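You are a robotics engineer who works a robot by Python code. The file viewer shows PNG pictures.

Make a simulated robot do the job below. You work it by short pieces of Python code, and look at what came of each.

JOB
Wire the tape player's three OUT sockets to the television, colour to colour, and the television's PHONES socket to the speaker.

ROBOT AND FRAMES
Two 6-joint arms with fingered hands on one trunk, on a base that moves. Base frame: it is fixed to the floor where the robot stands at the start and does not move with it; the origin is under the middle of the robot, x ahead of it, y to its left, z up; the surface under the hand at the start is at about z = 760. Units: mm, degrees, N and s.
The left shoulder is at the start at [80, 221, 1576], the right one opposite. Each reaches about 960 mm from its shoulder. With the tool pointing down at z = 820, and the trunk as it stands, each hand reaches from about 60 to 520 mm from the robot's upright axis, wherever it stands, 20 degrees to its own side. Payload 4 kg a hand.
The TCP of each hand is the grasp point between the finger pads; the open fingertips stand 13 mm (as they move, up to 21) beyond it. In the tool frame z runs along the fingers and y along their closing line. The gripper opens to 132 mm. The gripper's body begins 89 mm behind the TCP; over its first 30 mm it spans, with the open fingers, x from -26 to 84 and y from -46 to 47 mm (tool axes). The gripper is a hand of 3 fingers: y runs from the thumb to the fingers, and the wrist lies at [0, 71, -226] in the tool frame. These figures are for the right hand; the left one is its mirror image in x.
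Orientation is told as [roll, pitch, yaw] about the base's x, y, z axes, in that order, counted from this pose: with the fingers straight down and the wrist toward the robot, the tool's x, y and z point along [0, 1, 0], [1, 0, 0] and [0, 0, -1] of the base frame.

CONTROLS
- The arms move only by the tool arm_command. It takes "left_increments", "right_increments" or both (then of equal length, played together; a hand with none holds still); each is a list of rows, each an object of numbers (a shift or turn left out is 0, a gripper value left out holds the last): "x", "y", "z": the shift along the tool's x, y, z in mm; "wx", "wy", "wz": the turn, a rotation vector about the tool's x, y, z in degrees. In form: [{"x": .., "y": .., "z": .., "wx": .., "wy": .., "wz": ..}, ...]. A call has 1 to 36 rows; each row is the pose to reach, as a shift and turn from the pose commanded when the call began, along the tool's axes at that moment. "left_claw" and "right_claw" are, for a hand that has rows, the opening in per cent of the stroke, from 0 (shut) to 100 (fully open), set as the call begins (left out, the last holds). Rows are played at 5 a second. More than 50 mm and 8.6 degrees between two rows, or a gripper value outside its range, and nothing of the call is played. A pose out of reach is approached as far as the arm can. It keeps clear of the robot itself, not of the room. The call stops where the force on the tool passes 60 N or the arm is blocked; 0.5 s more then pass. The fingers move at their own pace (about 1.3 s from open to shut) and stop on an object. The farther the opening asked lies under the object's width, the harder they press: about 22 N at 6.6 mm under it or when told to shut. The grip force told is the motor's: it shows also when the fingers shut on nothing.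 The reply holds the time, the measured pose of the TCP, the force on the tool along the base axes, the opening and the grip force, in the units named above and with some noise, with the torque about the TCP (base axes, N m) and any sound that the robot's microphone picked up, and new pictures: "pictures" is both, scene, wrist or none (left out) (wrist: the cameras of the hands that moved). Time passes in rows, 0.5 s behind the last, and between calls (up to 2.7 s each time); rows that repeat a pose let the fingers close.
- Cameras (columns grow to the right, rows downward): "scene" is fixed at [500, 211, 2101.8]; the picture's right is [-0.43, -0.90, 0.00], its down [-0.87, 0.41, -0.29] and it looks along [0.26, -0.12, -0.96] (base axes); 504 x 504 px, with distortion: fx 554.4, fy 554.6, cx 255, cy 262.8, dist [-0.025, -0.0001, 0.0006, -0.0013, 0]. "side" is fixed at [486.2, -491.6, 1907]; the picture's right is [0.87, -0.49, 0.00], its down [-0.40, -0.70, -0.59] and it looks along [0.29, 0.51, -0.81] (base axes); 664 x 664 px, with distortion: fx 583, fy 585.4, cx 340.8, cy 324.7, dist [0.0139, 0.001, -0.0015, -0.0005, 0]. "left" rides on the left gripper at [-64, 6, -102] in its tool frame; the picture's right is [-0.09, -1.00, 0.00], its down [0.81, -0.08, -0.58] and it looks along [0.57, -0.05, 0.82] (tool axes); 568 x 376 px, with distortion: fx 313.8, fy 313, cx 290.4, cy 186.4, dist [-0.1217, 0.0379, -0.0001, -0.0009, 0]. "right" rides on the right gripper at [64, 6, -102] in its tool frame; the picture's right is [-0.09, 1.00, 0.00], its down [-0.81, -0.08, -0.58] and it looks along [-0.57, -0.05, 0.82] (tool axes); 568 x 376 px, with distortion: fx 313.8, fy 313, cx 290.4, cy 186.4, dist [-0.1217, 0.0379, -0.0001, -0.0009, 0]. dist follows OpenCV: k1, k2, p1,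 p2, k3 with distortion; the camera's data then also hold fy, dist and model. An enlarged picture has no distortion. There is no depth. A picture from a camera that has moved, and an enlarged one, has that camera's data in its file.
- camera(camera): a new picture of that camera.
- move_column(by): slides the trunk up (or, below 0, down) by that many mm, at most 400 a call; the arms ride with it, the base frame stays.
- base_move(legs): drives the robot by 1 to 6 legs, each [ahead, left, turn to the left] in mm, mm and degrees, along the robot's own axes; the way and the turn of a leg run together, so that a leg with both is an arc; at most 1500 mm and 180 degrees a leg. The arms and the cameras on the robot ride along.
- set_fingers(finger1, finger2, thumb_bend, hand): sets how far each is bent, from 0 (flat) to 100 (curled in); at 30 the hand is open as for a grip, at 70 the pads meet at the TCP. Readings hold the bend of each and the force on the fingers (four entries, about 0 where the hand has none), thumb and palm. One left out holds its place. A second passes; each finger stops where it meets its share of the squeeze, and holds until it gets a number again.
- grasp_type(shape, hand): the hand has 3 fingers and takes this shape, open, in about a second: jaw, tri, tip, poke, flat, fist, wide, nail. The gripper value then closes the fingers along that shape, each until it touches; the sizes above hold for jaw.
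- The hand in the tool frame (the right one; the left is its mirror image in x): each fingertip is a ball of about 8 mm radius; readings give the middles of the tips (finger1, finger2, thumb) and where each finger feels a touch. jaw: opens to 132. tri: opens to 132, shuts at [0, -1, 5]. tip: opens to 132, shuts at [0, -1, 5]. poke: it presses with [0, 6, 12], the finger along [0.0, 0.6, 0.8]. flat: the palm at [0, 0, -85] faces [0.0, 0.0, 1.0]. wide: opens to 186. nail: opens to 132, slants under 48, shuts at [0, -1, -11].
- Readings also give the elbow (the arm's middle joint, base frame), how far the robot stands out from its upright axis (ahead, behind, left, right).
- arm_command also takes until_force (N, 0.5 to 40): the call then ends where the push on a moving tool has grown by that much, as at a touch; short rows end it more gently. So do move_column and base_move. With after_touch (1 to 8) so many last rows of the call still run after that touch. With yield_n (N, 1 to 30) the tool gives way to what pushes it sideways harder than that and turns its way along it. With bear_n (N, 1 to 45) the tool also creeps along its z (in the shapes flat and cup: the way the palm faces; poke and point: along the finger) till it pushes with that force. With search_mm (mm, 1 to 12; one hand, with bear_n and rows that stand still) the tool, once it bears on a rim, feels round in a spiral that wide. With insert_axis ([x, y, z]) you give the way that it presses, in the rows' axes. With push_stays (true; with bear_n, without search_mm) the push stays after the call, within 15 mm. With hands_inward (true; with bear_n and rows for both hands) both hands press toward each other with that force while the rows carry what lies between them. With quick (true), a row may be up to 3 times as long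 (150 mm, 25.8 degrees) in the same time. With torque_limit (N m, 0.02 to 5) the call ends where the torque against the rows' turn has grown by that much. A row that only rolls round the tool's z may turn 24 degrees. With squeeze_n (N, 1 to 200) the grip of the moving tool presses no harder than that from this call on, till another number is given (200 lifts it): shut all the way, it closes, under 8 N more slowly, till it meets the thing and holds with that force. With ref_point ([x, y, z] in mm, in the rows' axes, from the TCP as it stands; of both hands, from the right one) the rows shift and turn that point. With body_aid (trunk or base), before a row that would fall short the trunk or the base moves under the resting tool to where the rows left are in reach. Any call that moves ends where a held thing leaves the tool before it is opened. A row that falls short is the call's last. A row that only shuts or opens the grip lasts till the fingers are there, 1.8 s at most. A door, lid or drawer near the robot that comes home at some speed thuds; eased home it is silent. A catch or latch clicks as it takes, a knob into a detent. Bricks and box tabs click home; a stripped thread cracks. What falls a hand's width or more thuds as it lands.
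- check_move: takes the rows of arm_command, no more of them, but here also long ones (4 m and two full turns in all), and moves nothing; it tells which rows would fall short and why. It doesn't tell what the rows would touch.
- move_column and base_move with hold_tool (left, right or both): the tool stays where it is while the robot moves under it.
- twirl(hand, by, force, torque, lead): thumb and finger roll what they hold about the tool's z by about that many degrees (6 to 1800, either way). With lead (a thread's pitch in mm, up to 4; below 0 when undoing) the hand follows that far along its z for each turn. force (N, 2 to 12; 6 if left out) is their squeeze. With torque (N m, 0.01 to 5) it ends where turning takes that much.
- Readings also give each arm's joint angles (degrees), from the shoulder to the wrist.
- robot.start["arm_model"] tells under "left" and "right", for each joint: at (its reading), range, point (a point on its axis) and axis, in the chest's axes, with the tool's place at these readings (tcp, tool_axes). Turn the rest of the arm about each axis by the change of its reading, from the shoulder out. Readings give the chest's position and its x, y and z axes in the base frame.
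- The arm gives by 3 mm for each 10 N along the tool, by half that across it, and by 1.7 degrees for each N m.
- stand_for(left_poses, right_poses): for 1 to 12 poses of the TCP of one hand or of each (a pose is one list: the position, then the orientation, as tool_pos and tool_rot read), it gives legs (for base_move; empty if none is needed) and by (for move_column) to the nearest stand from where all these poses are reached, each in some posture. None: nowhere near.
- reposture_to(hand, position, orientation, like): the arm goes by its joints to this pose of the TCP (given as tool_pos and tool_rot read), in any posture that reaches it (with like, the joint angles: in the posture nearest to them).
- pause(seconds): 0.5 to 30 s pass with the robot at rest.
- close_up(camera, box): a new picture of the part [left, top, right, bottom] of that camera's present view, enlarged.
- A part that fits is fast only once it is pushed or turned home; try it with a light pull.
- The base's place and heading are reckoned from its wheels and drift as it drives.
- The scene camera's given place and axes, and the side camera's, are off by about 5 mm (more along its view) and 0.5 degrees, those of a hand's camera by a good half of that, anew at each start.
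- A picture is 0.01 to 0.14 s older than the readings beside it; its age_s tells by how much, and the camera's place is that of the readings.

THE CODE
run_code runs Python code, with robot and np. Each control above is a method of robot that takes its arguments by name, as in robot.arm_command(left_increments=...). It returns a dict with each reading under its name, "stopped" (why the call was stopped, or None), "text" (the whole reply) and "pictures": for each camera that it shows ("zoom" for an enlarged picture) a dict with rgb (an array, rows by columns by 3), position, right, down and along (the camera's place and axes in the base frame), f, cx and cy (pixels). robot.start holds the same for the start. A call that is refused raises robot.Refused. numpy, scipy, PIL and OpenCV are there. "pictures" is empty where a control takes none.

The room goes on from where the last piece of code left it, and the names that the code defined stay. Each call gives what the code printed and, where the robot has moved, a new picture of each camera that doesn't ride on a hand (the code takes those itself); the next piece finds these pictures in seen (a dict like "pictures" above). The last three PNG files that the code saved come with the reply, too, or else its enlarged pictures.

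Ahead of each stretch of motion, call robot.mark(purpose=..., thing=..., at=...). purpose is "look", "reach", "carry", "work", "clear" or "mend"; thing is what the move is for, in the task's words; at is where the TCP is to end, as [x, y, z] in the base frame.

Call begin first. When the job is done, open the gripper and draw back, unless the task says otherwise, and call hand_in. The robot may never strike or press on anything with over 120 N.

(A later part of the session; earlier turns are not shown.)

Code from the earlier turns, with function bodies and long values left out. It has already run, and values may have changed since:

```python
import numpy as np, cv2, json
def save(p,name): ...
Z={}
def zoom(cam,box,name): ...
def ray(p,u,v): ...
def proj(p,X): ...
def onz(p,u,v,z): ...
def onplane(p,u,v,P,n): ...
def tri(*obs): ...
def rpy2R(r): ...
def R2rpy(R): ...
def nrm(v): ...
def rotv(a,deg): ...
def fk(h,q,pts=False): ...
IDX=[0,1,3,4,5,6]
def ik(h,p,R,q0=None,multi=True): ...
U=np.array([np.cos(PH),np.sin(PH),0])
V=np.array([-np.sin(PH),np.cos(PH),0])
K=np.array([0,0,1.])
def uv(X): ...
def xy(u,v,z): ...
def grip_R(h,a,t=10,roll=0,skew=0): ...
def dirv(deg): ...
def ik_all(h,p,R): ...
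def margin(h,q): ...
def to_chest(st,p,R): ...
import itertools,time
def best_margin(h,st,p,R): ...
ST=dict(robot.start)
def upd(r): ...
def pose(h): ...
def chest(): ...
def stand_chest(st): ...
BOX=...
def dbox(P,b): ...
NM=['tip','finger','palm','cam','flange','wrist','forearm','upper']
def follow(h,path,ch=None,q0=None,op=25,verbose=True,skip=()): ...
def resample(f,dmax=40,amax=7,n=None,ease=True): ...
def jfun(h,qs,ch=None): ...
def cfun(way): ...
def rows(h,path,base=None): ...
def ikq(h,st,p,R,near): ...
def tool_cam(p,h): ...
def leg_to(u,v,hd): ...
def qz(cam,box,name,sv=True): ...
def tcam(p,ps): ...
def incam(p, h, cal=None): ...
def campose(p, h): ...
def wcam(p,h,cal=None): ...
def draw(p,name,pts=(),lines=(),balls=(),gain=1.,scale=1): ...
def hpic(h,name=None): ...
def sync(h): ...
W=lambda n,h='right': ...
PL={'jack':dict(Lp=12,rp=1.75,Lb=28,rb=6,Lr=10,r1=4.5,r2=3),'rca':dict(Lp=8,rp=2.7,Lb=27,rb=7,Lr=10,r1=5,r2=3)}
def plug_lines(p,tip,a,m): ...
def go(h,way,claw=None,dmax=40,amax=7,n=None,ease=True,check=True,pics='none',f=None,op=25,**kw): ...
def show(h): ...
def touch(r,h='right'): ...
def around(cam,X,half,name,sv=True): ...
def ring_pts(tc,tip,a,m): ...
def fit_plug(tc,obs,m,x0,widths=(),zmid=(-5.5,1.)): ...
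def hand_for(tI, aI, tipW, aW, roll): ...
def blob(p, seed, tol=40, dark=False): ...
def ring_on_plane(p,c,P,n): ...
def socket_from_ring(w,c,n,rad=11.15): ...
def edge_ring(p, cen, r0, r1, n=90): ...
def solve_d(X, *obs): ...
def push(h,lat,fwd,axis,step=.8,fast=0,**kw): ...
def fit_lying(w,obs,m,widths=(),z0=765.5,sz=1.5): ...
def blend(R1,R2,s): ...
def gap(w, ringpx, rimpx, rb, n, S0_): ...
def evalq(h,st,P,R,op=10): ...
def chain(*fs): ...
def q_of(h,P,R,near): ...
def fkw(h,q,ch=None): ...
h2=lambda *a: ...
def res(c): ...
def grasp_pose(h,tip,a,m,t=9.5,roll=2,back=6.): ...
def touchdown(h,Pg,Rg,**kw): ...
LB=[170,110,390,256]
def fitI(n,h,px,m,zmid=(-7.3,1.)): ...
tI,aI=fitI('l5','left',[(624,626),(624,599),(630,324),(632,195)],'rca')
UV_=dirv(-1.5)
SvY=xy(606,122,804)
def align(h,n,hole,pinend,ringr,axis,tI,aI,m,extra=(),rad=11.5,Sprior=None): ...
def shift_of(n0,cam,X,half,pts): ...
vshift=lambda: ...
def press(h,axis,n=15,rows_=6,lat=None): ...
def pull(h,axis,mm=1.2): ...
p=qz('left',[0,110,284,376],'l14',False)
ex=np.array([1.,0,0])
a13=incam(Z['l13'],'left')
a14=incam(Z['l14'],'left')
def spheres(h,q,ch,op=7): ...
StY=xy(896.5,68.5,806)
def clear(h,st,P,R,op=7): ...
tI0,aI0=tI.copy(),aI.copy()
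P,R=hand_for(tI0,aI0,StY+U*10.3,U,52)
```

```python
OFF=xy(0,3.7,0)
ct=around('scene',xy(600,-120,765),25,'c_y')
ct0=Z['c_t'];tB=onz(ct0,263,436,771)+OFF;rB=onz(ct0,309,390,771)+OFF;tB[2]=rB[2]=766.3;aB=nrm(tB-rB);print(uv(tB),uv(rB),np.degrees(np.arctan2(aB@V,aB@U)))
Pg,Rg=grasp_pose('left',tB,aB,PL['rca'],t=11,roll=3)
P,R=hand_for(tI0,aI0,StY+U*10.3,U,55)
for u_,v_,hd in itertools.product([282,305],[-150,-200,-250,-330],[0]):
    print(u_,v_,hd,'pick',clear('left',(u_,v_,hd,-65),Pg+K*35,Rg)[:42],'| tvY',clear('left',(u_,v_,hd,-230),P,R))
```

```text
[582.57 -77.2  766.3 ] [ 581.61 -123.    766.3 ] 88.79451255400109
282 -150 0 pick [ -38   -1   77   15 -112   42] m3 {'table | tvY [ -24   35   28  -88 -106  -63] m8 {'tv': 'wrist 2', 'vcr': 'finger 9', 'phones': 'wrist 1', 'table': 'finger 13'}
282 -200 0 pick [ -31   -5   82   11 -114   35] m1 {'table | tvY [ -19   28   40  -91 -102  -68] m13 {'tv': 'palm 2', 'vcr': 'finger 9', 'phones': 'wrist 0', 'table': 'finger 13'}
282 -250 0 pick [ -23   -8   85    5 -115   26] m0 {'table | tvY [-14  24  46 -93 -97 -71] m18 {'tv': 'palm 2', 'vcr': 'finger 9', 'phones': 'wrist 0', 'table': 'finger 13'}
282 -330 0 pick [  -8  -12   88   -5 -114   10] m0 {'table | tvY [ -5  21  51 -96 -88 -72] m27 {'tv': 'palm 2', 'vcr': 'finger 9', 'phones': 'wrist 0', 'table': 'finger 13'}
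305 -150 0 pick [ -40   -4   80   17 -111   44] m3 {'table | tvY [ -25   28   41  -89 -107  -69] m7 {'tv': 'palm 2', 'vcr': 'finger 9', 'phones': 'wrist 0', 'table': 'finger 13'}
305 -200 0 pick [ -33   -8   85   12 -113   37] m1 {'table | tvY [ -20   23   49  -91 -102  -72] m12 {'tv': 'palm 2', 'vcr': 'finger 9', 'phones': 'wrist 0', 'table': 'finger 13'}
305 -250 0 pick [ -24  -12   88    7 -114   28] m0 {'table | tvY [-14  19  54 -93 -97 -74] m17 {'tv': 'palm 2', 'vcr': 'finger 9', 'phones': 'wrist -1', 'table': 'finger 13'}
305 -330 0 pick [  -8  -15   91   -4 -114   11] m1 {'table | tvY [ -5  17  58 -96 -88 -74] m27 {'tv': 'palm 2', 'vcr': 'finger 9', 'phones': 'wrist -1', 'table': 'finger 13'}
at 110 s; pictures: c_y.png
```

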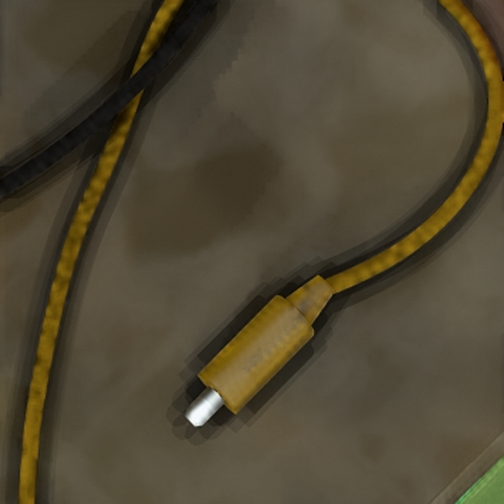

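```python
p0,R_=sync('left')
Ph=Pg+K*28
way=[(p0-R_[:,2]*10-UV_*1,R_),(p0-R_[:,2]*34-UV_*18,R_),(xy(548,30,812),blend(R_,Rg,.45)),(Ph+K*4+V*25-U*8,blend(R_,Rg,.9)),(Ph,Rg)]
BOX['vY']=([566,115,796],[605,130,811])
Q=follow('left',resample(cfun([(p0,R_)]+way),35,7),op=21);print(Q[:,5].round())
```

```text
left 17 rows; joint margin 4 at row 12 min|q6| 66 end [ -44.    6.   68.   19. -108.   48.] {'vcr:tip': (9, 0), 'vcr:finger': (10, 0), 'table:tip': (28, 16), 'table:finger': (35, 16), 'vY:tip': (9, 0), 'vY:finger': (24, 4)}
[ -66.  -68.  -72.  -77.  -83.  -90.  -96. -101. -105. -108. -110. -111. -111. -111. -109. -108. -108.]
at 110 s; pictures: none, as the robot has not moved
```

```python
way=[(p0-R_[:,2]*10-UV_*1,R_),(p0-R_[:,2]*34-UV_*18,R_),(xy(550,45,824),blend(R_,Rg,.35)),(Ph+K*3+V*25-U*8,blend(R_,Rg,.88)),(Ph,Rg)]
Q=follow('left',resample(cfun([(p0,R_)]+way),35,7),op=21)
robot.mark(purpose='clear',thing='yellow cable plug in the tape player OUT VIDEO',at=way[1][0].tolist())
r=upd(robot.arm_command(left_increments=[{}],left_claw=16));show('left');touch(r,'left')
robot.mark(purpose='reach',thing='yellow cable plug for the television VIDEO',at=Pg.tolist())
r=go('left',way,dmax=35,check=False)
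LH=[170,70,400,222]
p=qz('left',LH,'l15',False);draw(incam(p,'left'),'o.png',gain=1.3,scale=2);around('scene',SvY-U*15,16,'c_g');
```

```text
left 17 rows; joint margin 4 at row 11 min|q6| 66 end [ -44.    6.   68.   19. -108.   48.] {'vcr:tip': (9, 0), 'vcr:finger': (10, 0), 'table:tip': (28, 16), 'table:finger': (35, 16), 'vY:tip': (9, 0), 'vY:finger': (26, 3)}
left uv [583.6  119.29 798.6 ] rpy [9.3, -24.4, -76.7] F [ 0.28 -0.1   0.1 ] M [-0.   -0.01  0.01] open 21.5 grip 0.0 q [7.2, -26.0, 0.0, 100.6, -15.1, -64.5, -93.6]
   tips [[-11.6, 18.9, -10.7], [11.9, 18.8, -11.1], [0.0, -20.1, -11.9]] ff [0.0, 0.1, 0.0, 0.1, 0.1, 0.1] stopped 
   ['left_mean force: [0.84, 0.62, -0.6]']
left uv [ 581.84 -104.82  785.2 ] rpy [11.2, -3.0, 19.0] F [-0.56  0.52 -0.3 ] M [0.03 0.01 0.01] open 21.5 grip 0.1 q [-44.7, 5.1, 0.0, 69.1, 19.0, -107.7, 48.3]
   tips [[-11.6, 18.9, -10.7], [11.9, 18.8, -11.1], [0.0, -20.1, -11.9]] ff [0.0, 0.1, 0.0, 0.0, 0.0, 0.0] stopped 
   []
at 116 s; pictures: scene, side, o.png, c_g.png
```

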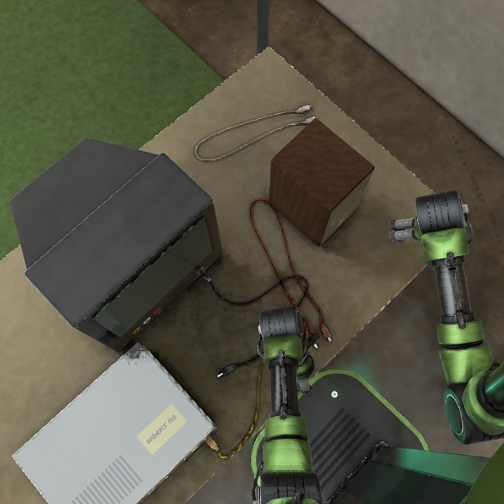

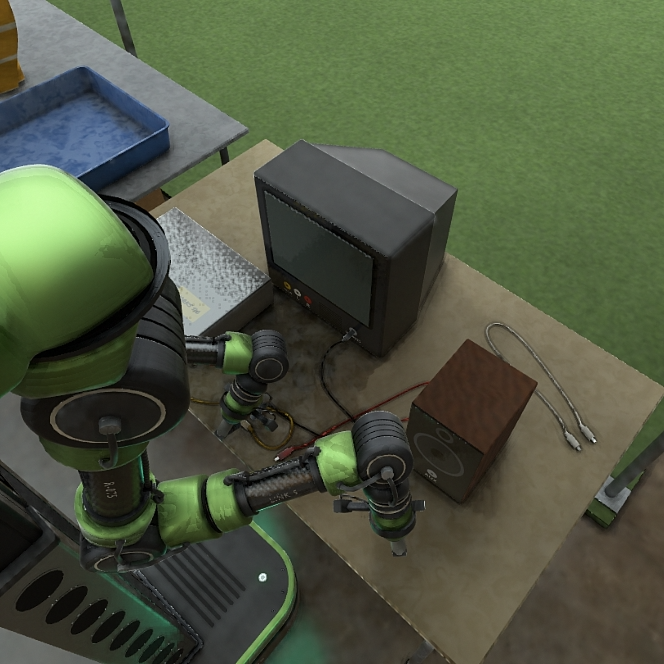

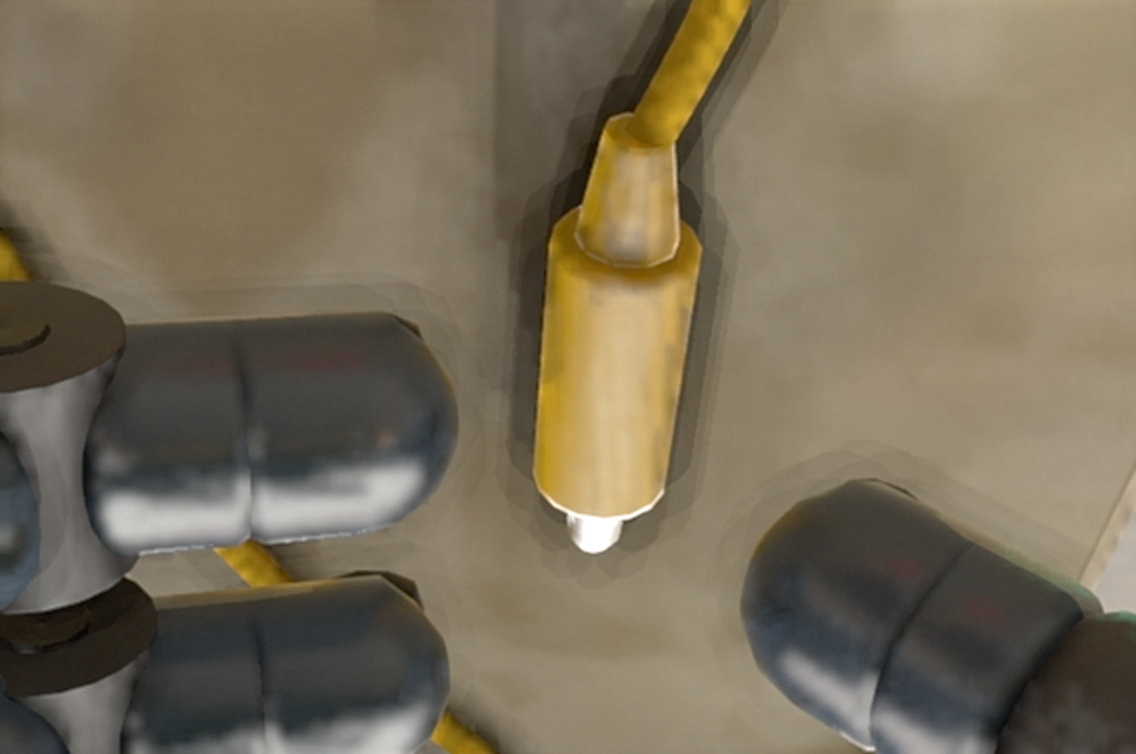

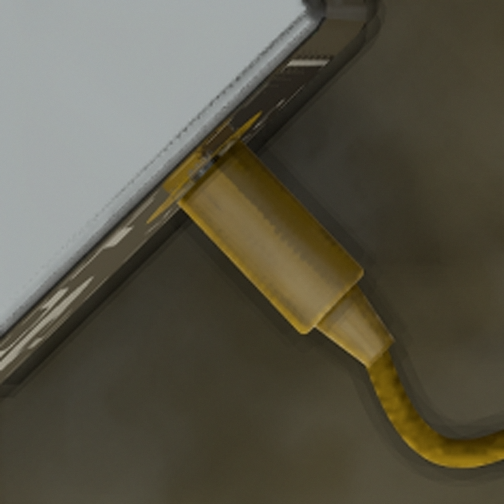

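```python
del BOX['vY']
tip,a=fit_lying(W('l15','left'),[h2(594,553),h2(599,519),h2(627,266),h2(640,148)],PL['rca'],z0=766.3,sz=.7)
Pg,Rg=grasp_pose('left',tip,a,PL['rca'],t=11,roll=3,back=5.8);print(uv(Pg))
touchdown('left',Pg,Rg)
p=qz('left',LB,'l16',False);draw(incam(p,'left'),'o.png',gain=1.3,scale=2)
```

```text
tip [583.01 -79.1  766.9 ] dir 89.7 res [ 0.2 -0.4 -0.1 -1.  -0.1  0.5 -0.   0.5  0.9]
[ 584.05 -104.89  759.  ]
left uv [ 583.91 -105.26  760.2 ] rpy [11.0, -2.8, 19.5] F [0.43 0.59 0.  ] M [ 0.   -0.02  0.03] open 21.8 grip 0.1 q [-44.7, 7.4, 0.0, 61.6, 18.9, -102.6, 47.0]
   tips [[-11.6, 18.9, -10.7], [11.9, 18.8, -11.1], [0.0, -20.1, -11.9]] ff [0.0, 0.1, 0.0, 0.0, 0.0, 0.1] stopped stopped in row 10 (left hand): the force on the tool changed by as much as was asked; the commanded pose now lies on the row's line, as far along as t
   []
left uv [ 582.62 -104.15  760.8 ] rpy [11.0, -2.8, 19.5] F [-0.7  1.   4.5] M [-0.05  0.09 -0.02] open 21.8 grip 0.2 q [-44.7, 7.5, 0.0, 61.2, 18.9, -102.4, 46.9]
   tips [[-11.6, 18.9, -10.7], [11.9, 18.8, -11.1], [-0.5, -19.8, -12.1]] ff [0.1, 0.0, 0.0, 0.0, 4.7, 0.0] stopped 
   ['left_mean force: [-0.49, 0.29, 2.38]', 'left_touch: [-, -, [-4.9, -18.4, -1.5]]']
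[ 581.57 -104.68  759.2 ]
at 119 s; pictures: scene, side, o.png
```

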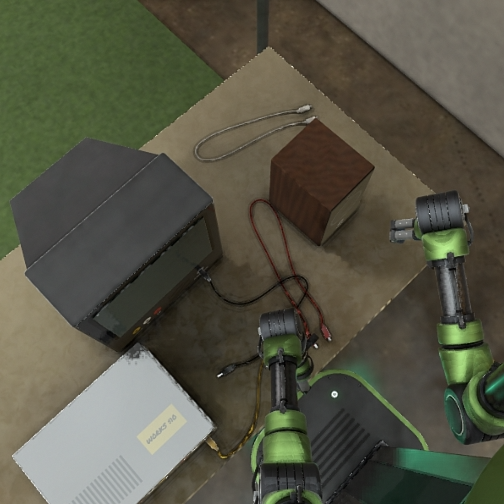

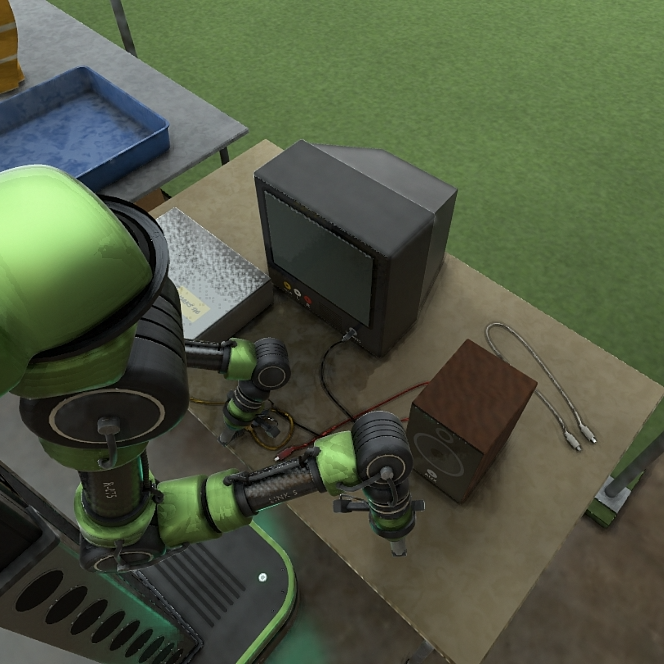

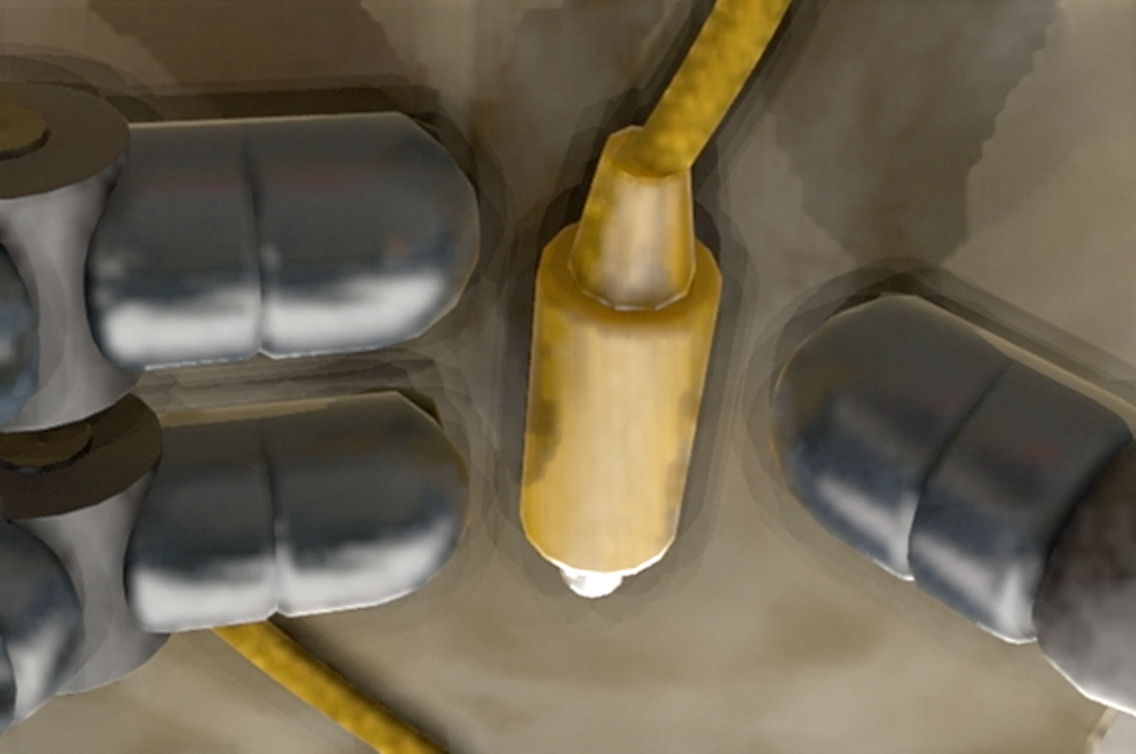

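```python
fitI('l16','left',[(589,598),(594,571),(630,309),(646,178)],'rca')
def shut_lift(h,name,box,up=18,dirn=None,thing='',at=None):
    r=upd(robot.arm_command(**{h+'_increments':[{}]*5,h+'_claw':0},squeeze_n=22,bear_n=4));show(h);touch(r,h)
    if ST[h+'_finger_force']<14 or ST[h+'_opening']<4: print('weak grip; not lifted')
    else:
        p0,R_=sync(h);robot.mark(purpose='carry',thing=thing,at=list(map(float,at)))
        r=go(h,[(p0+K*up+(dirn if dirn is not None else 0),R_)],dmax=7,check=False)
    p=qz(h,box,name,False);draw(incam(p,h),'o.png',gain=1.3 if h=='left' else 2,scale=2)
shut_lift('left','l17',LB,18,U*3,'yellow cable plug to the television VIDEO',xy(860,66,800))
```

```text
tip [27.5   0.4  -2.38] nose-down 10.2 yaw 0.3 mid [ 0.    0.24 -7.31] res [ 0.4 -0.1 -0.3  0.2 -0.4 -0.4  0.3  0.2 -0. ]
   front finger 6.4 behind the face; rear finger 3.4 beyond the rim
left uv [ 582.7 -104.5  758.6] rpy [11.2, -3.4, 19.5] F [-0.34  0.23  3.6 ] M [-0.08 -0.04 -0.03] open 6.7 grip 21.9 q [-44.9, 7.5, 0.0, 61.1, 18.6, -102.0, 47.1]
   tips [[-12.7, 11.2, -11.2], [11.9, 11.1, -10.6], [0.8, -9.5, -14.7]] ff [16.9, 8.8, 0.0, 0.0, 18.9, 0.0] stopped 
   ['left_mean force: [-0.13, 0.23, 3.49]', 'left_touch: [[-11.2, 5.1, -8.2], [9.7, 4.4, -5.5], [0.0, -5.2, -10.5]]']
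left uv [ 586.4 -103.4  775.3] rpy [11.2, -3.3, 19.5] F [-0.19  1.24  0.3 ] M [ 0.01 -0.   -0.02] open 6.6 grip 21.8 q [-44.6, 6.4, 0.0, 65.6, 18.6, -105.4, 48.0]
   tips [[-12.7, 11.2, -11.2], [11.7, 11.7, -9.7], [0.8, -9.5, -14.7]] ff [9.7, 9.1, 0.1, 0.0, 17.0, 0.0] stopped 
   ['left_touch: [[-9.6, 5.8, -9.9], [11.0, 6.0, -6.3], [0.4, -5.1, -11.0]]']
at 122 s; pictures: scene, side, o.png
```

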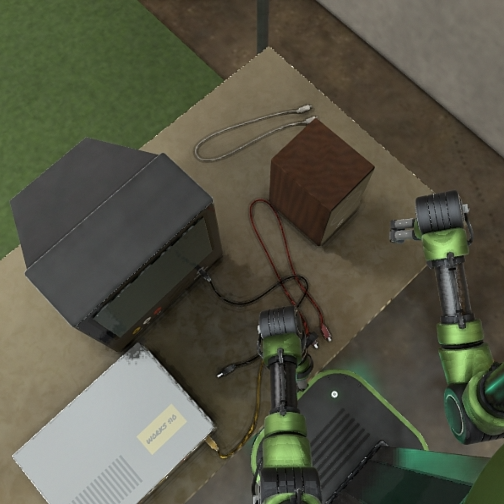

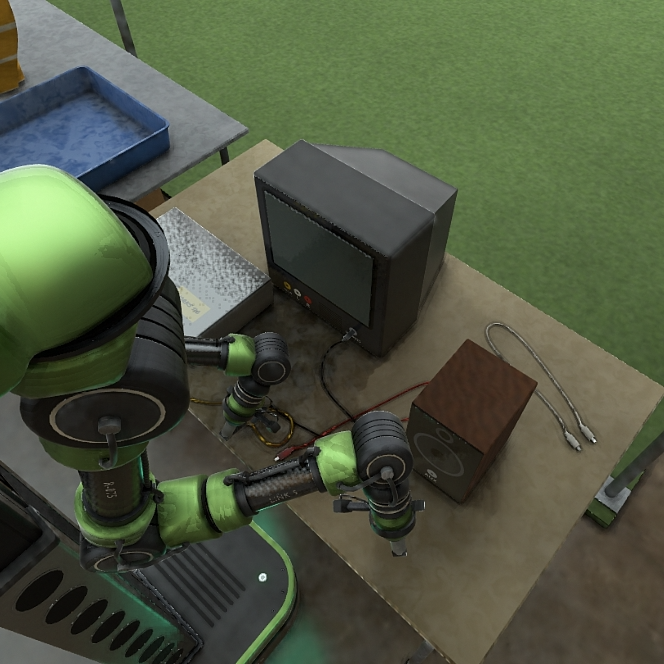

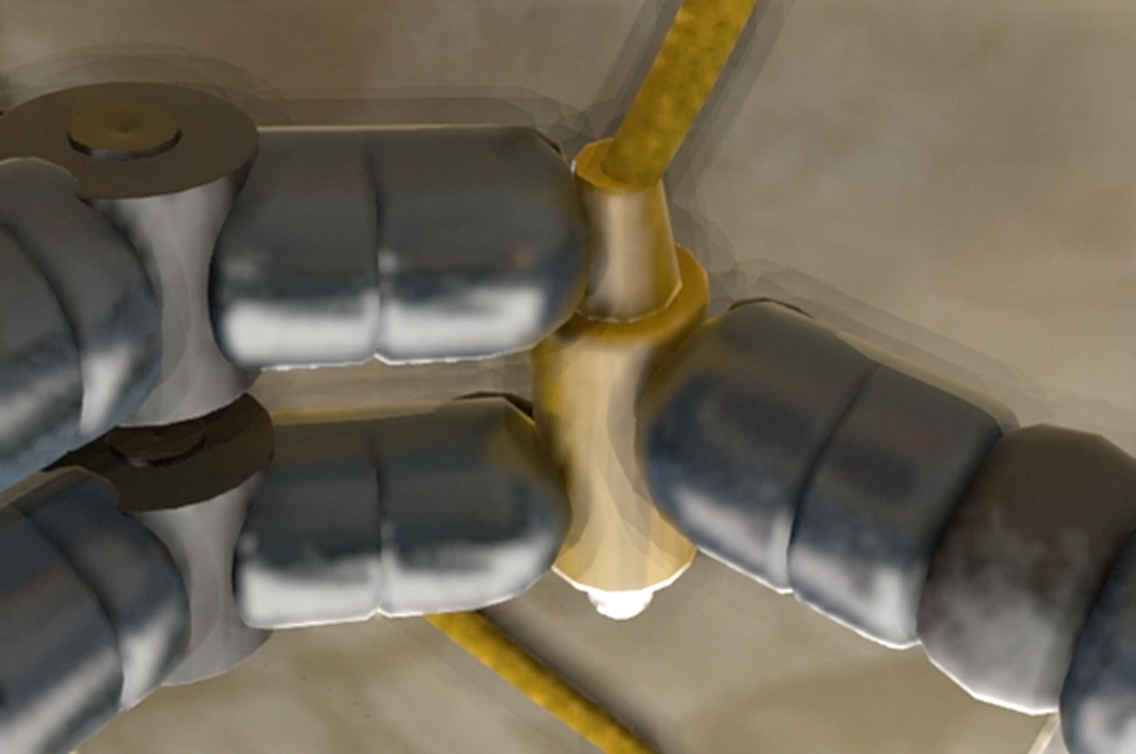

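```python
tI,aI=fitI('l17','left',[(620,619),(619,591),(622,321),(620,194)],'rca',zmid=(-8.2,.8))
Pm,Rm=hand_for(tI,aI,xy(755,-15,835),dirv(12),25);p0,R_=sync('left')
way=[(xy(640,-85,812),blend(R_,Rm,.45)),(Pm,Rm)]
follow('left',resample(cfun([(p0,R_)]+way),25,6),op=7)
for st in[(282,-91,0,-65),(290,-170,0,-65),(300,-260,0,-65),(300,-260,0,-150),(300,-260,0,-230)]: print(st,clear('left',st,Pm,Rm))
for ro in(52,55,58):
  for dep in(-3,0,9.5):
    P,R=hand_for(tI,aI,StY+U*dep,dirv(-.5),ro);print(ro,dep,clear('left',(300,-260,0,-230),P,R))
qr=np.array(ST['right_joint angles']);S=spheres('right',qr,stand_chest((300,-260,0,-230)),20);print({b:round((dbox(uv(S[:,:3]),BOX[b])-S[:,3]).min()) for b in BOX})
```

```text
tip [28.67 -2.19 -3.52] nose-down 8.8 yaw -5.1 mid [ 0.    0.4  -7.98] res [-0.1 -0.1  0.3  0.  -0.6  0.9  0.4 -0.7  0.3]
   front finger 8.3 behind the face; rear finger 5.4 beyond the rim
  left 16 rows; joint margin -7 at row 7 min|q6| 108 end [ -40.   23.   42.  -48. -112.  -41.] {'table:tip': (19, 0), 'table:finger': (27, 0)}
(282, -91, 0, -65) [ -41   24   40  -47 -111  -40] m3 {}
(290, -170, 0, -65) [ -33   12   58  -53 -110  -50] m5 {}
(300, -260, 0, -65) [ -22    3   69  -59 -103  -58] m12 {}
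(300, -260, 0, -150) [ -22   -1   89  -63 -110  -72] m4 {}
(300, -260, 0, -230) [ -22   -2  102  -68 -115  -85] m0 {}
52 -3 [-13  15  62 -92 -93 -76] m22 {'tv': 'palm 18', 'vcr': 'finger 0', 'phones': 'wrist 15', 'table': 'finger 16'}
52 0 [-13  15  62 -92 -93 -76] m22 {'tv': 'palm 15', 'vcr': 'finger 0', 'phones': 'wrist 14', 'table': 'finger 16'}
52 9.5 [-13  17  59 -92 -93 -75] m22 {'tv': 'palm 5', 'vcr': 'finger 8', 'phones': 'wrist 10', 'table': 'finger 16'}
55 -3 [-13  16  59 -94 -94 -75] m20 {'tv': 'palm 18', 'vcr': 'finger 0', 'phones': 'wrist 6', 'table': 'finger 13'}
55 0 [-13  16  58 -94 -94 -74] m20 {'tv': 'palm 15', 'vcr': 'finger 2', 'phones': 'wrist 5', 'table': 'finger 13'}
55 9.5 [-13  18  56 -94 -94 -73] m21 {'tv': 'palm 5', 'vcr': 'finger 8', 'phones': 'wrist 0', 'table': 'finger 13'}
58 -3 [-14  17  55 -97 -95 -73] m19 {'tv': 'palm 18', 'vcr': 'finger 2', 'phones': 'wrist 0', 'table': 'finger 10'}
58 0 [-14  17  55 -97 -95 -73] m19 {'tv': 'palm 15', 'vcr': 'finger 3', 'phones': 'wrist -2', 'table': 'finger 10'}
58 9.5 [-13  19  52 -97 -95 -72] m19 {'tv': 'palm 5', 'vcr': 'finger 9', 'phones': 'wrist -8', 'table': 'finger 10'}
{'tv': 457, 'vcr': 541, 'spk': 121, 'table': 41, 'phones': 512}
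at 122 s; pictures: none, as the robot has not moved
```

```python
def mg(h,st,P,R):
    qs=ik_all(h,*to_chest(st,P,R));return margin(h,qs[0]) if qs else -99
best=[]
for u_,v_,z_,th,ro in itertools.product([740,770,800],[-70,-30],[800,815],[-10,0,10],[0,12,25]):
    Pm,Rm=hand_for(tI,aI,xy(u_,v_,z_),dirv(th),ro)
    m=min(mg('left',st,Pm,Rm) for st in[(282,-91,0,-65),(291,-175,0,-65),(300,-260,0,-65),(300,-260,0,-210)]);best.append((round(m,1),u_,v_,z_,th,ro))
print(sorted(best,reverse=True)[:12])
```

```text
[(np.float64(28.5), 800, -30, 800, -10, 0), (np.float64(28.1), 770, -30, 800, -10, 0), (np.float64(28.0), 740, -30, 800, -10, 0), (np.float64(26.8), 800, -30, 800, -10, 12), (np.float64(26.6), 800, -30, 815, -10, 0), (np.float64(26.2), 770, -30, 815, -10, 0), (np.float64(26.0), 740, -30, 815, -10, 0), (np.float64(25.3), 800, -30, 815, -10, 12), (np.float64(25.3), 770, -30, 800, -10, 12), (np.float64(24.5), 800, -70, 800, -10, 0), (np.float64(23.7), 800, -30, 800, -10, 25), (np.float64(23.6), 770, -70, 800, -10, 0)]
at 122 s; pictures: none, as the robot has not moved
```

```python
Pm,Rm=hand_for(tI,aI,xy(765,-35,804),dirv(-3),8);p0,R_=sync('left')
way=[(xy(622,-88,787),blend(R_,Rm,.4)),(xy(675,-65,796),blend(R_,Rm,.8)),(Pm,Rm)]
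Q=follow('left',resample(cfun([(p0,R_)]+way),25,6),op=7);m=min(margin('left',q) for q in Q)
if m>2.5:
    r=go('left',way,dmax=25,amax=6,check=False)
    around('scene',xy(680,-70,765),85,'c_t');
```

```text
left 18 rows; joint margin 0 at row 7 min|q6| 93 end [-38.  11.  61. -45. -93. -52.] {'vcr:finger': (56, 17), 'table:tip': (17, 0), 'table:finger': (24, 0)}
at 122 s; pictures: none, as the robot has not moved
```

```python
qm=q_of('left',Pm,Rm,[-38,11,0,61,-45,-93,-52]);fj=jfun('left',[qm]);fc=cfun([(p0,R_),(xy(630,-88,795),R_),(Pm,R_)])
f=lambda s:(fc(s)[0],fj(s)[1])
path=resample(f,25,6);Q=follow('left',path,op=7);m=min(margin('left',q) for q in Q);print(uv([p for p,R in path]).round().T,Q[:,5].round())
if m>2.5:
    r=go('left',None,f=f,dmax=25,amax=6,check=False)
    around('scene',xy(680,-70,765),85,'c_t');
```

```text
left 19 rows; joint margin 8 at row 4 min|q6| 93 end [-38.  11.  61. -45. -93. -52.] {'vcr:finger': (56, 18), 'table:tip': (19, 0), 'table:finger': (27, 0)}
[[ 589.  596.  603.  611.  619.  626.  635.  643.  652.  660.  669.  679.  688.  697.  707.  717.  727.  734.  737.]
 [-102. -100.  -98.  -95.  -93.  -89.  -86.  -82.  -78.  -74.  -70.  -65.  -60.  -55.  -50.  -44.  -38.  -34.  -32.]
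 [ 778.  782.  787.  790.  793.  795.  795.  795.  796.  796.  796.  796.  796.  796.  796.  796.  796.  796.  796.]] [-106. -106. -107. -107. -107. -107. -107. -106. -105. -104. -103. -102. -101. -100.  -98.  -97.  -95.  -94.  -93.]
left uv [737.12 -32.26 796.5 ] rpy [8.0, 8.9, -77.8] F [ 0.5  -0.08 -0.4 ] M [ 0.02 -0.02  0.  ] open 6.5 grip 22.1 q [-38.3, 10.3, 0.0, 61.5, -44.9, -94.0, -51.3]
   tips [[-12.7, 11.2, -11.2], [11.7, 11.7, -9.7], [0.2, -8.6, -14.7]] ff [10.1, 9.6, 0.1, 0.0, 16.7, 0.0] stopped 
   ['left_touch: [[-10.5, 5.5, -9.2], [8.8, 5.7, -6.5], [0.3, -4.3, -10.2]]']
at 126 s; pictures: scene, side, c_t.png
```

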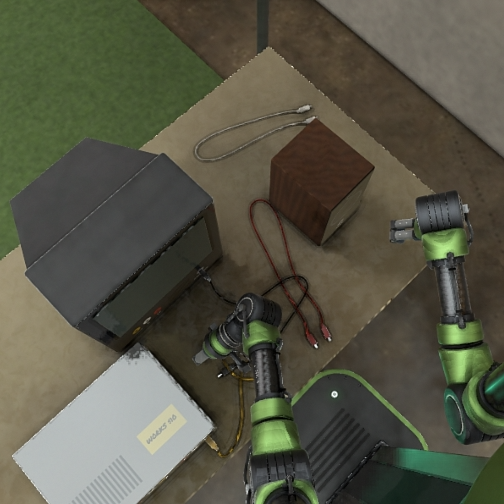

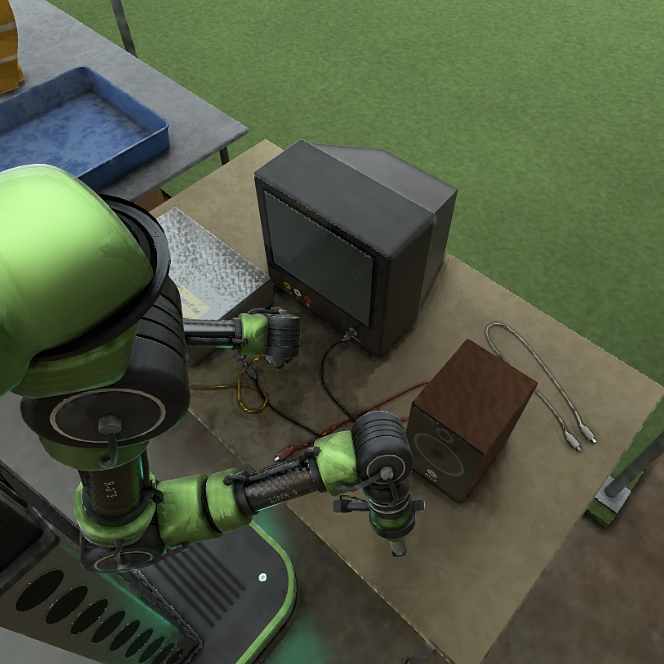

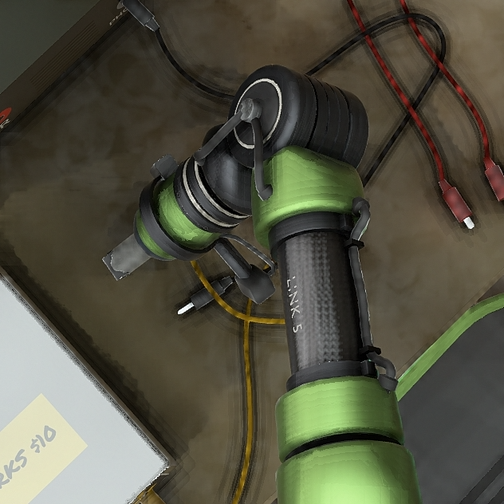

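```python
qz('side',[205,335,305,435],'s_g');save(hpic('left'),'l.png');save(hpic('right'),'r.png')
```

```text
at 126 s; pictures: s_g.png, l.png, r.png
```

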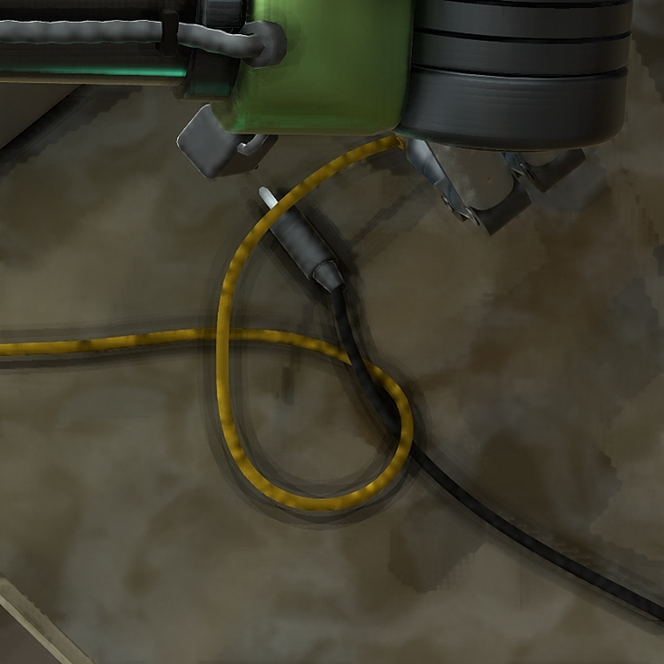

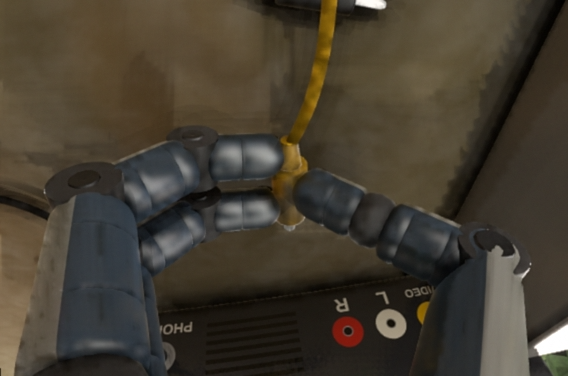

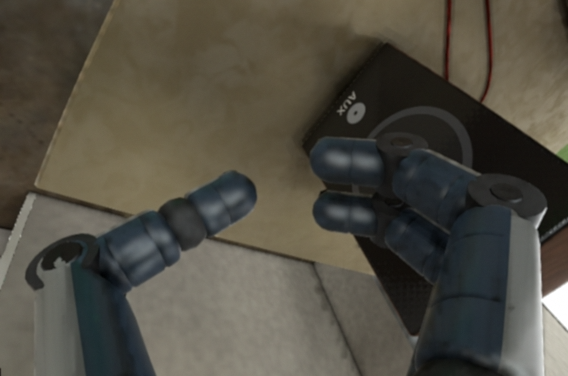

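```python
Pu,Ru=hand_for(tI,aI,xy(822,-112,962),nrm(dirv(-15)+K*.3),5)
print(clear('left',(300,-260,0,-65),Pu,Ru),clear('left',(300,-260,0,-210),Pu-K*145,Ru))
robot.mark(purpose='carry',thing='yellow cable plug to the television VIDEO',at=Pu.tolist())
lg=leg_to(300,-260,0);lg[2]=0.;print(lg)
r=upd(robot.base_move(legs=[lg],hold_tool='left'));print(uv([*ST['robot x, y, heading'][:2],0]),ST['robot x, y, heading']);show('left');touch(r,'left')
p0,R_=sync('left');way=[(xy(745,-85,870),blend(R_,Ru,.5)),(Pu,Ru)]
Q=follow('left',resample(cfun([(p0,R_)]+way),25,6),op=7)
if min(margin('left',q) for q in Q)>3 and not r['stopped']:
    r=go('left',way,dmax=25,amax=6,check=False)
around('scene',xy(680,-70,765),85,'c_t');qz('side',[205,315,345,455],'s_g');
```

```text
[-22  -8 106 -49 -79 -76] m36 {} [-22  -8 106 -49 -79 -76] m36 {'phones': 'tip 38', 'table': 'tip 36'}
[18.259772742451638, -168.62881009385407, 0.0]
[ 302.99 -265.44    0.  ] [375.5, -145.8, 19.9]
left uv [738.55 -32.14 795.6 ] rpy [8.1, 8.9, -77.8] F [-0.28  0.1   0.1 ] M [-0.02  0.01  0.01] open 6.5 grip 22.1 q [-16.2, -5.3, 0.0, 79.8, -50.5, -80.1, -67.4]
   tips [[-12.7, 11.2, -11.2], [11.7, 11.7, -9.7], [0.2, -8.6, -14.7]] ff [10.1, 9.5, 0.0, 0.0, 16.8, 0.0] stopped 
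   ['left_touch: [[-10.2, 6.1, -9.1], [9.4, 5.7, -5.5], [0.5, -3.3, -11.7]]']
  left 10 rows; joint margin 31 at row 3 min|q6| 79 end [-22.  -9. 106. -49. -79. -76.] {'table:tip': (44, 0), 'table:finger': (47, 0)}
left uv [ 798.45 -106.72  946.9 ] rpy [25.4, 6.7, -88.2] F [-0.58 -0.43 -0.5 ] M [-0.01  0.    0.01] open 6.5 grip 22.1 q [-22.8, -9.6, 0.0, 106.9, -49.3, -79.0, -75.7]
   tips [[-12.7, 11.2, -11.2], [11.7, 11.7, -9.7], [0.2, -8.6, -14.7]] ff [10.0, 9.7, 0.0, 0.0, 16.9, 0.0] stopped 
   ['left_touch: [[-10.7, 5.7, -8.8], [8.4, 5.8, -5.8], [0.5, -3.5, -11.6]]']
at 133 s; pictures: scene, side, c_t.png, s_g.png
```

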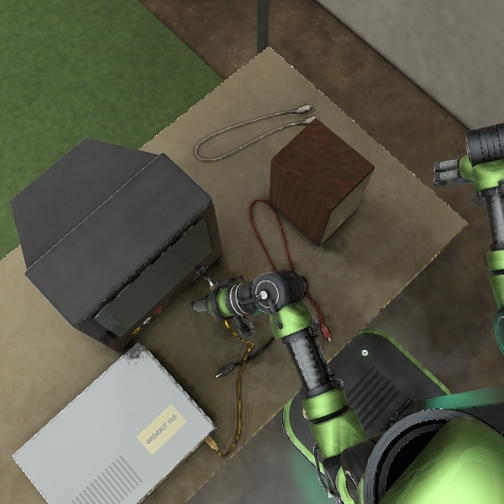

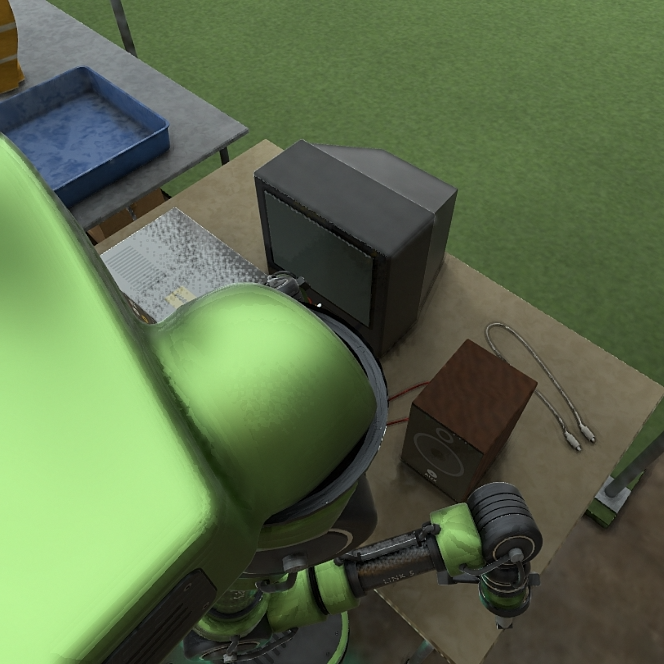

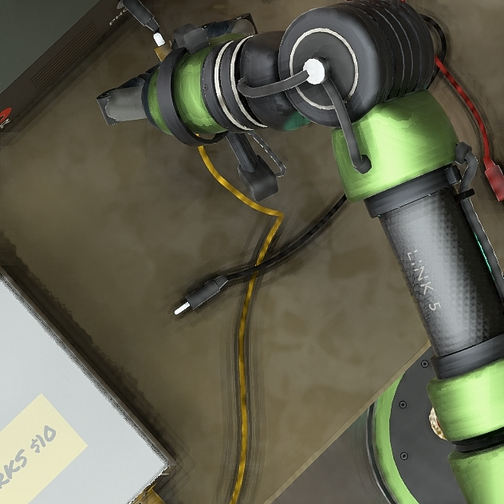

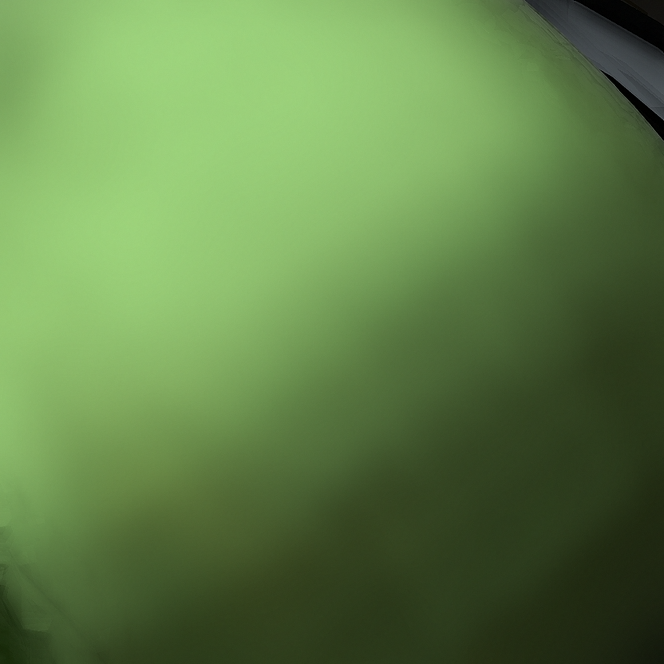

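```python
import inspect
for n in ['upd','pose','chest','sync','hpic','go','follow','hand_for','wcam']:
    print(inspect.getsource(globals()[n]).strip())
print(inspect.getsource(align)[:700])
p=qz('scene',[120,40,420,340],'sc_now')
print(StY, uv(StY), tI,aI)
```

```text
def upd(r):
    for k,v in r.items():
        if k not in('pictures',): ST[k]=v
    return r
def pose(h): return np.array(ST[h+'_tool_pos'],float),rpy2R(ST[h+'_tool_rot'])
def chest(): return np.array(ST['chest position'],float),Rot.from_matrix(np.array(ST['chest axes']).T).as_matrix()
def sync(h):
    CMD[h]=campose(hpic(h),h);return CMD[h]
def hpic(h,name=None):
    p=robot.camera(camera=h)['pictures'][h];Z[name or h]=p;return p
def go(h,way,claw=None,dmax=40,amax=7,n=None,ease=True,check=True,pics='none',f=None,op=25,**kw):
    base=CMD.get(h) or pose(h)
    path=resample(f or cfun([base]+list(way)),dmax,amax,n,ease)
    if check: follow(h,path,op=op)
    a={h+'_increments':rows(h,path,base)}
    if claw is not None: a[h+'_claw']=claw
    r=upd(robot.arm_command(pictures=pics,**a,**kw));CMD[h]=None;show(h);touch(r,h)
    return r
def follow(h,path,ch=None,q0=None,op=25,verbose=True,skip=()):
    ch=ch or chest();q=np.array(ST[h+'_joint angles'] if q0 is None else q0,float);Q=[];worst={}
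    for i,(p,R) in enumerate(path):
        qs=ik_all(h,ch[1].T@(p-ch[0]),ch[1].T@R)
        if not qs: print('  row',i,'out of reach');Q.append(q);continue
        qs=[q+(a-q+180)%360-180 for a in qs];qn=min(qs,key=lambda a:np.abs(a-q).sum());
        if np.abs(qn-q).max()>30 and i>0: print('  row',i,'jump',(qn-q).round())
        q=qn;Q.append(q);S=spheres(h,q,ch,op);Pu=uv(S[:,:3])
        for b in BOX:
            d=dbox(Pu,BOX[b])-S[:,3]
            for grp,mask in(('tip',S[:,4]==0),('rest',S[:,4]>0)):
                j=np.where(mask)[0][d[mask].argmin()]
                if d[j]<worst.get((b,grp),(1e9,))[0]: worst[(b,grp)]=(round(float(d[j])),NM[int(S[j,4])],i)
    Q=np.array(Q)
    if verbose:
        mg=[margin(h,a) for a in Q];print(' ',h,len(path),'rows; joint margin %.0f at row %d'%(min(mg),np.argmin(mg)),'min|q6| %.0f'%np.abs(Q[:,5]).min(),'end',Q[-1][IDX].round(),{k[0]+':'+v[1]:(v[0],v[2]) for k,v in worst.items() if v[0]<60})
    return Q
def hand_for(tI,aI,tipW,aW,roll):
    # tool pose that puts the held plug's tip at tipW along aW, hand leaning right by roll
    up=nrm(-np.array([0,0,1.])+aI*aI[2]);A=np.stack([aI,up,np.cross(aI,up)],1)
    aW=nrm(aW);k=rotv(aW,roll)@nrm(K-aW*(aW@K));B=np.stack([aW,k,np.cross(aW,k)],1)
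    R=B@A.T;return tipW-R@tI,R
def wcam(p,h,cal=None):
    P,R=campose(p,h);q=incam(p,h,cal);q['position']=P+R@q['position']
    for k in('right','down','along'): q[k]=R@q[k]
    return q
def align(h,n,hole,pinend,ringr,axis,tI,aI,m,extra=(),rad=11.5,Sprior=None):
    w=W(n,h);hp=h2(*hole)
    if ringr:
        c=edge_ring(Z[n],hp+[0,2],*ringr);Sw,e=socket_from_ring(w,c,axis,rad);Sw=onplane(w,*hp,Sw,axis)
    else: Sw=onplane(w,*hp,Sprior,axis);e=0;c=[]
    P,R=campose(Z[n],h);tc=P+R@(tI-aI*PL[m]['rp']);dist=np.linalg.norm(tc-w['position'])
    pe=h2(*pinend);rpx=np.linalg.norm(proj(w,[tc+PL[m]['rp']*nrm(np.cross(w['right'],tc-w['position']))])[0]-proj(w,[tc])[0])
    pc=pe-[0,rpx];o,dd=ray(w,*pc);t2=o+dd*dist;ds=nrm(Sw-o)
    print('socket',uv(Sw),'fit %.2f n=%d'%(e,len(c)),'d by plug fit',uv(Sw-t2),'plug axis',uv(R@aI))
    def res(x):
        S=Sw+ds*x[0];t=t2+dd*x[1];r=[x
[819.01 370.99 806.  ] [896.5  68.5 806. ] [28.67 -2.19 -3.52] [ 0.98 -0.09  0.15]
at 133 s; pictures: sc_now.png
```

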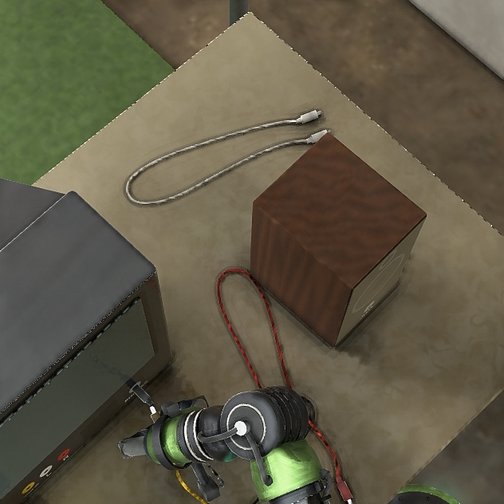

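```python
p=qz('scene',[60,200,360,500],'sc_now')
p=hpic('left');draw(p,'l_now.png',gain=1.0,scale=2)
p=robot.camera(camera='side')['pictures']['side'];save(p,'side_now.png')
show('left');show('right');print(ST['robot x, y, heading'],ST['chest position'],ST['trunk travel left (down, up)'])
```

```text
left uv [ 798.45 -106.72  946.9 ] rpy [25.4, 6.7, -88.2] F [-0.58 -0.43 -0.5 ] M [-0.01  0.    0.01] open 6.5 grip 22.1 q [-22.8, -9.6, 0.0, 106.9, -49.3, -79.0, -75.7]
   tips [[-12.7, 11.2, -11.2], [11.7, 11.7, -9.7], [0.2, -8.6, -14.7]] ff [10.0, 9.7, 0.0, 0.0, 16.9, 0.0] stopped 
right uv [ 607.82 -660.31  964.4 ] rpy [-10.1, -17.1, 64.5] F [ 0.64  0.3  -0.8 ] M [0.03 0.01 0.03] open 19.2 grip 0.0 q [36.0, -20.4, 0.0, 125.4, -24.5, -99.7, -80.7]
   tips [[11.9, 17.8, -11.6], [-12.6, 17.5, -9.9], [0.2, -18.9, -11.8]] ff [0.0, 0.1, 0.0, 0.1, 0.0, 0.0] stopped 
[375.5, -145.7, 19.9] [375.9, -143.6, 1510.5] [-764.0, 76.0]
at 133 s; pictures: sc_now.png, l_now.png, side_now.png
```

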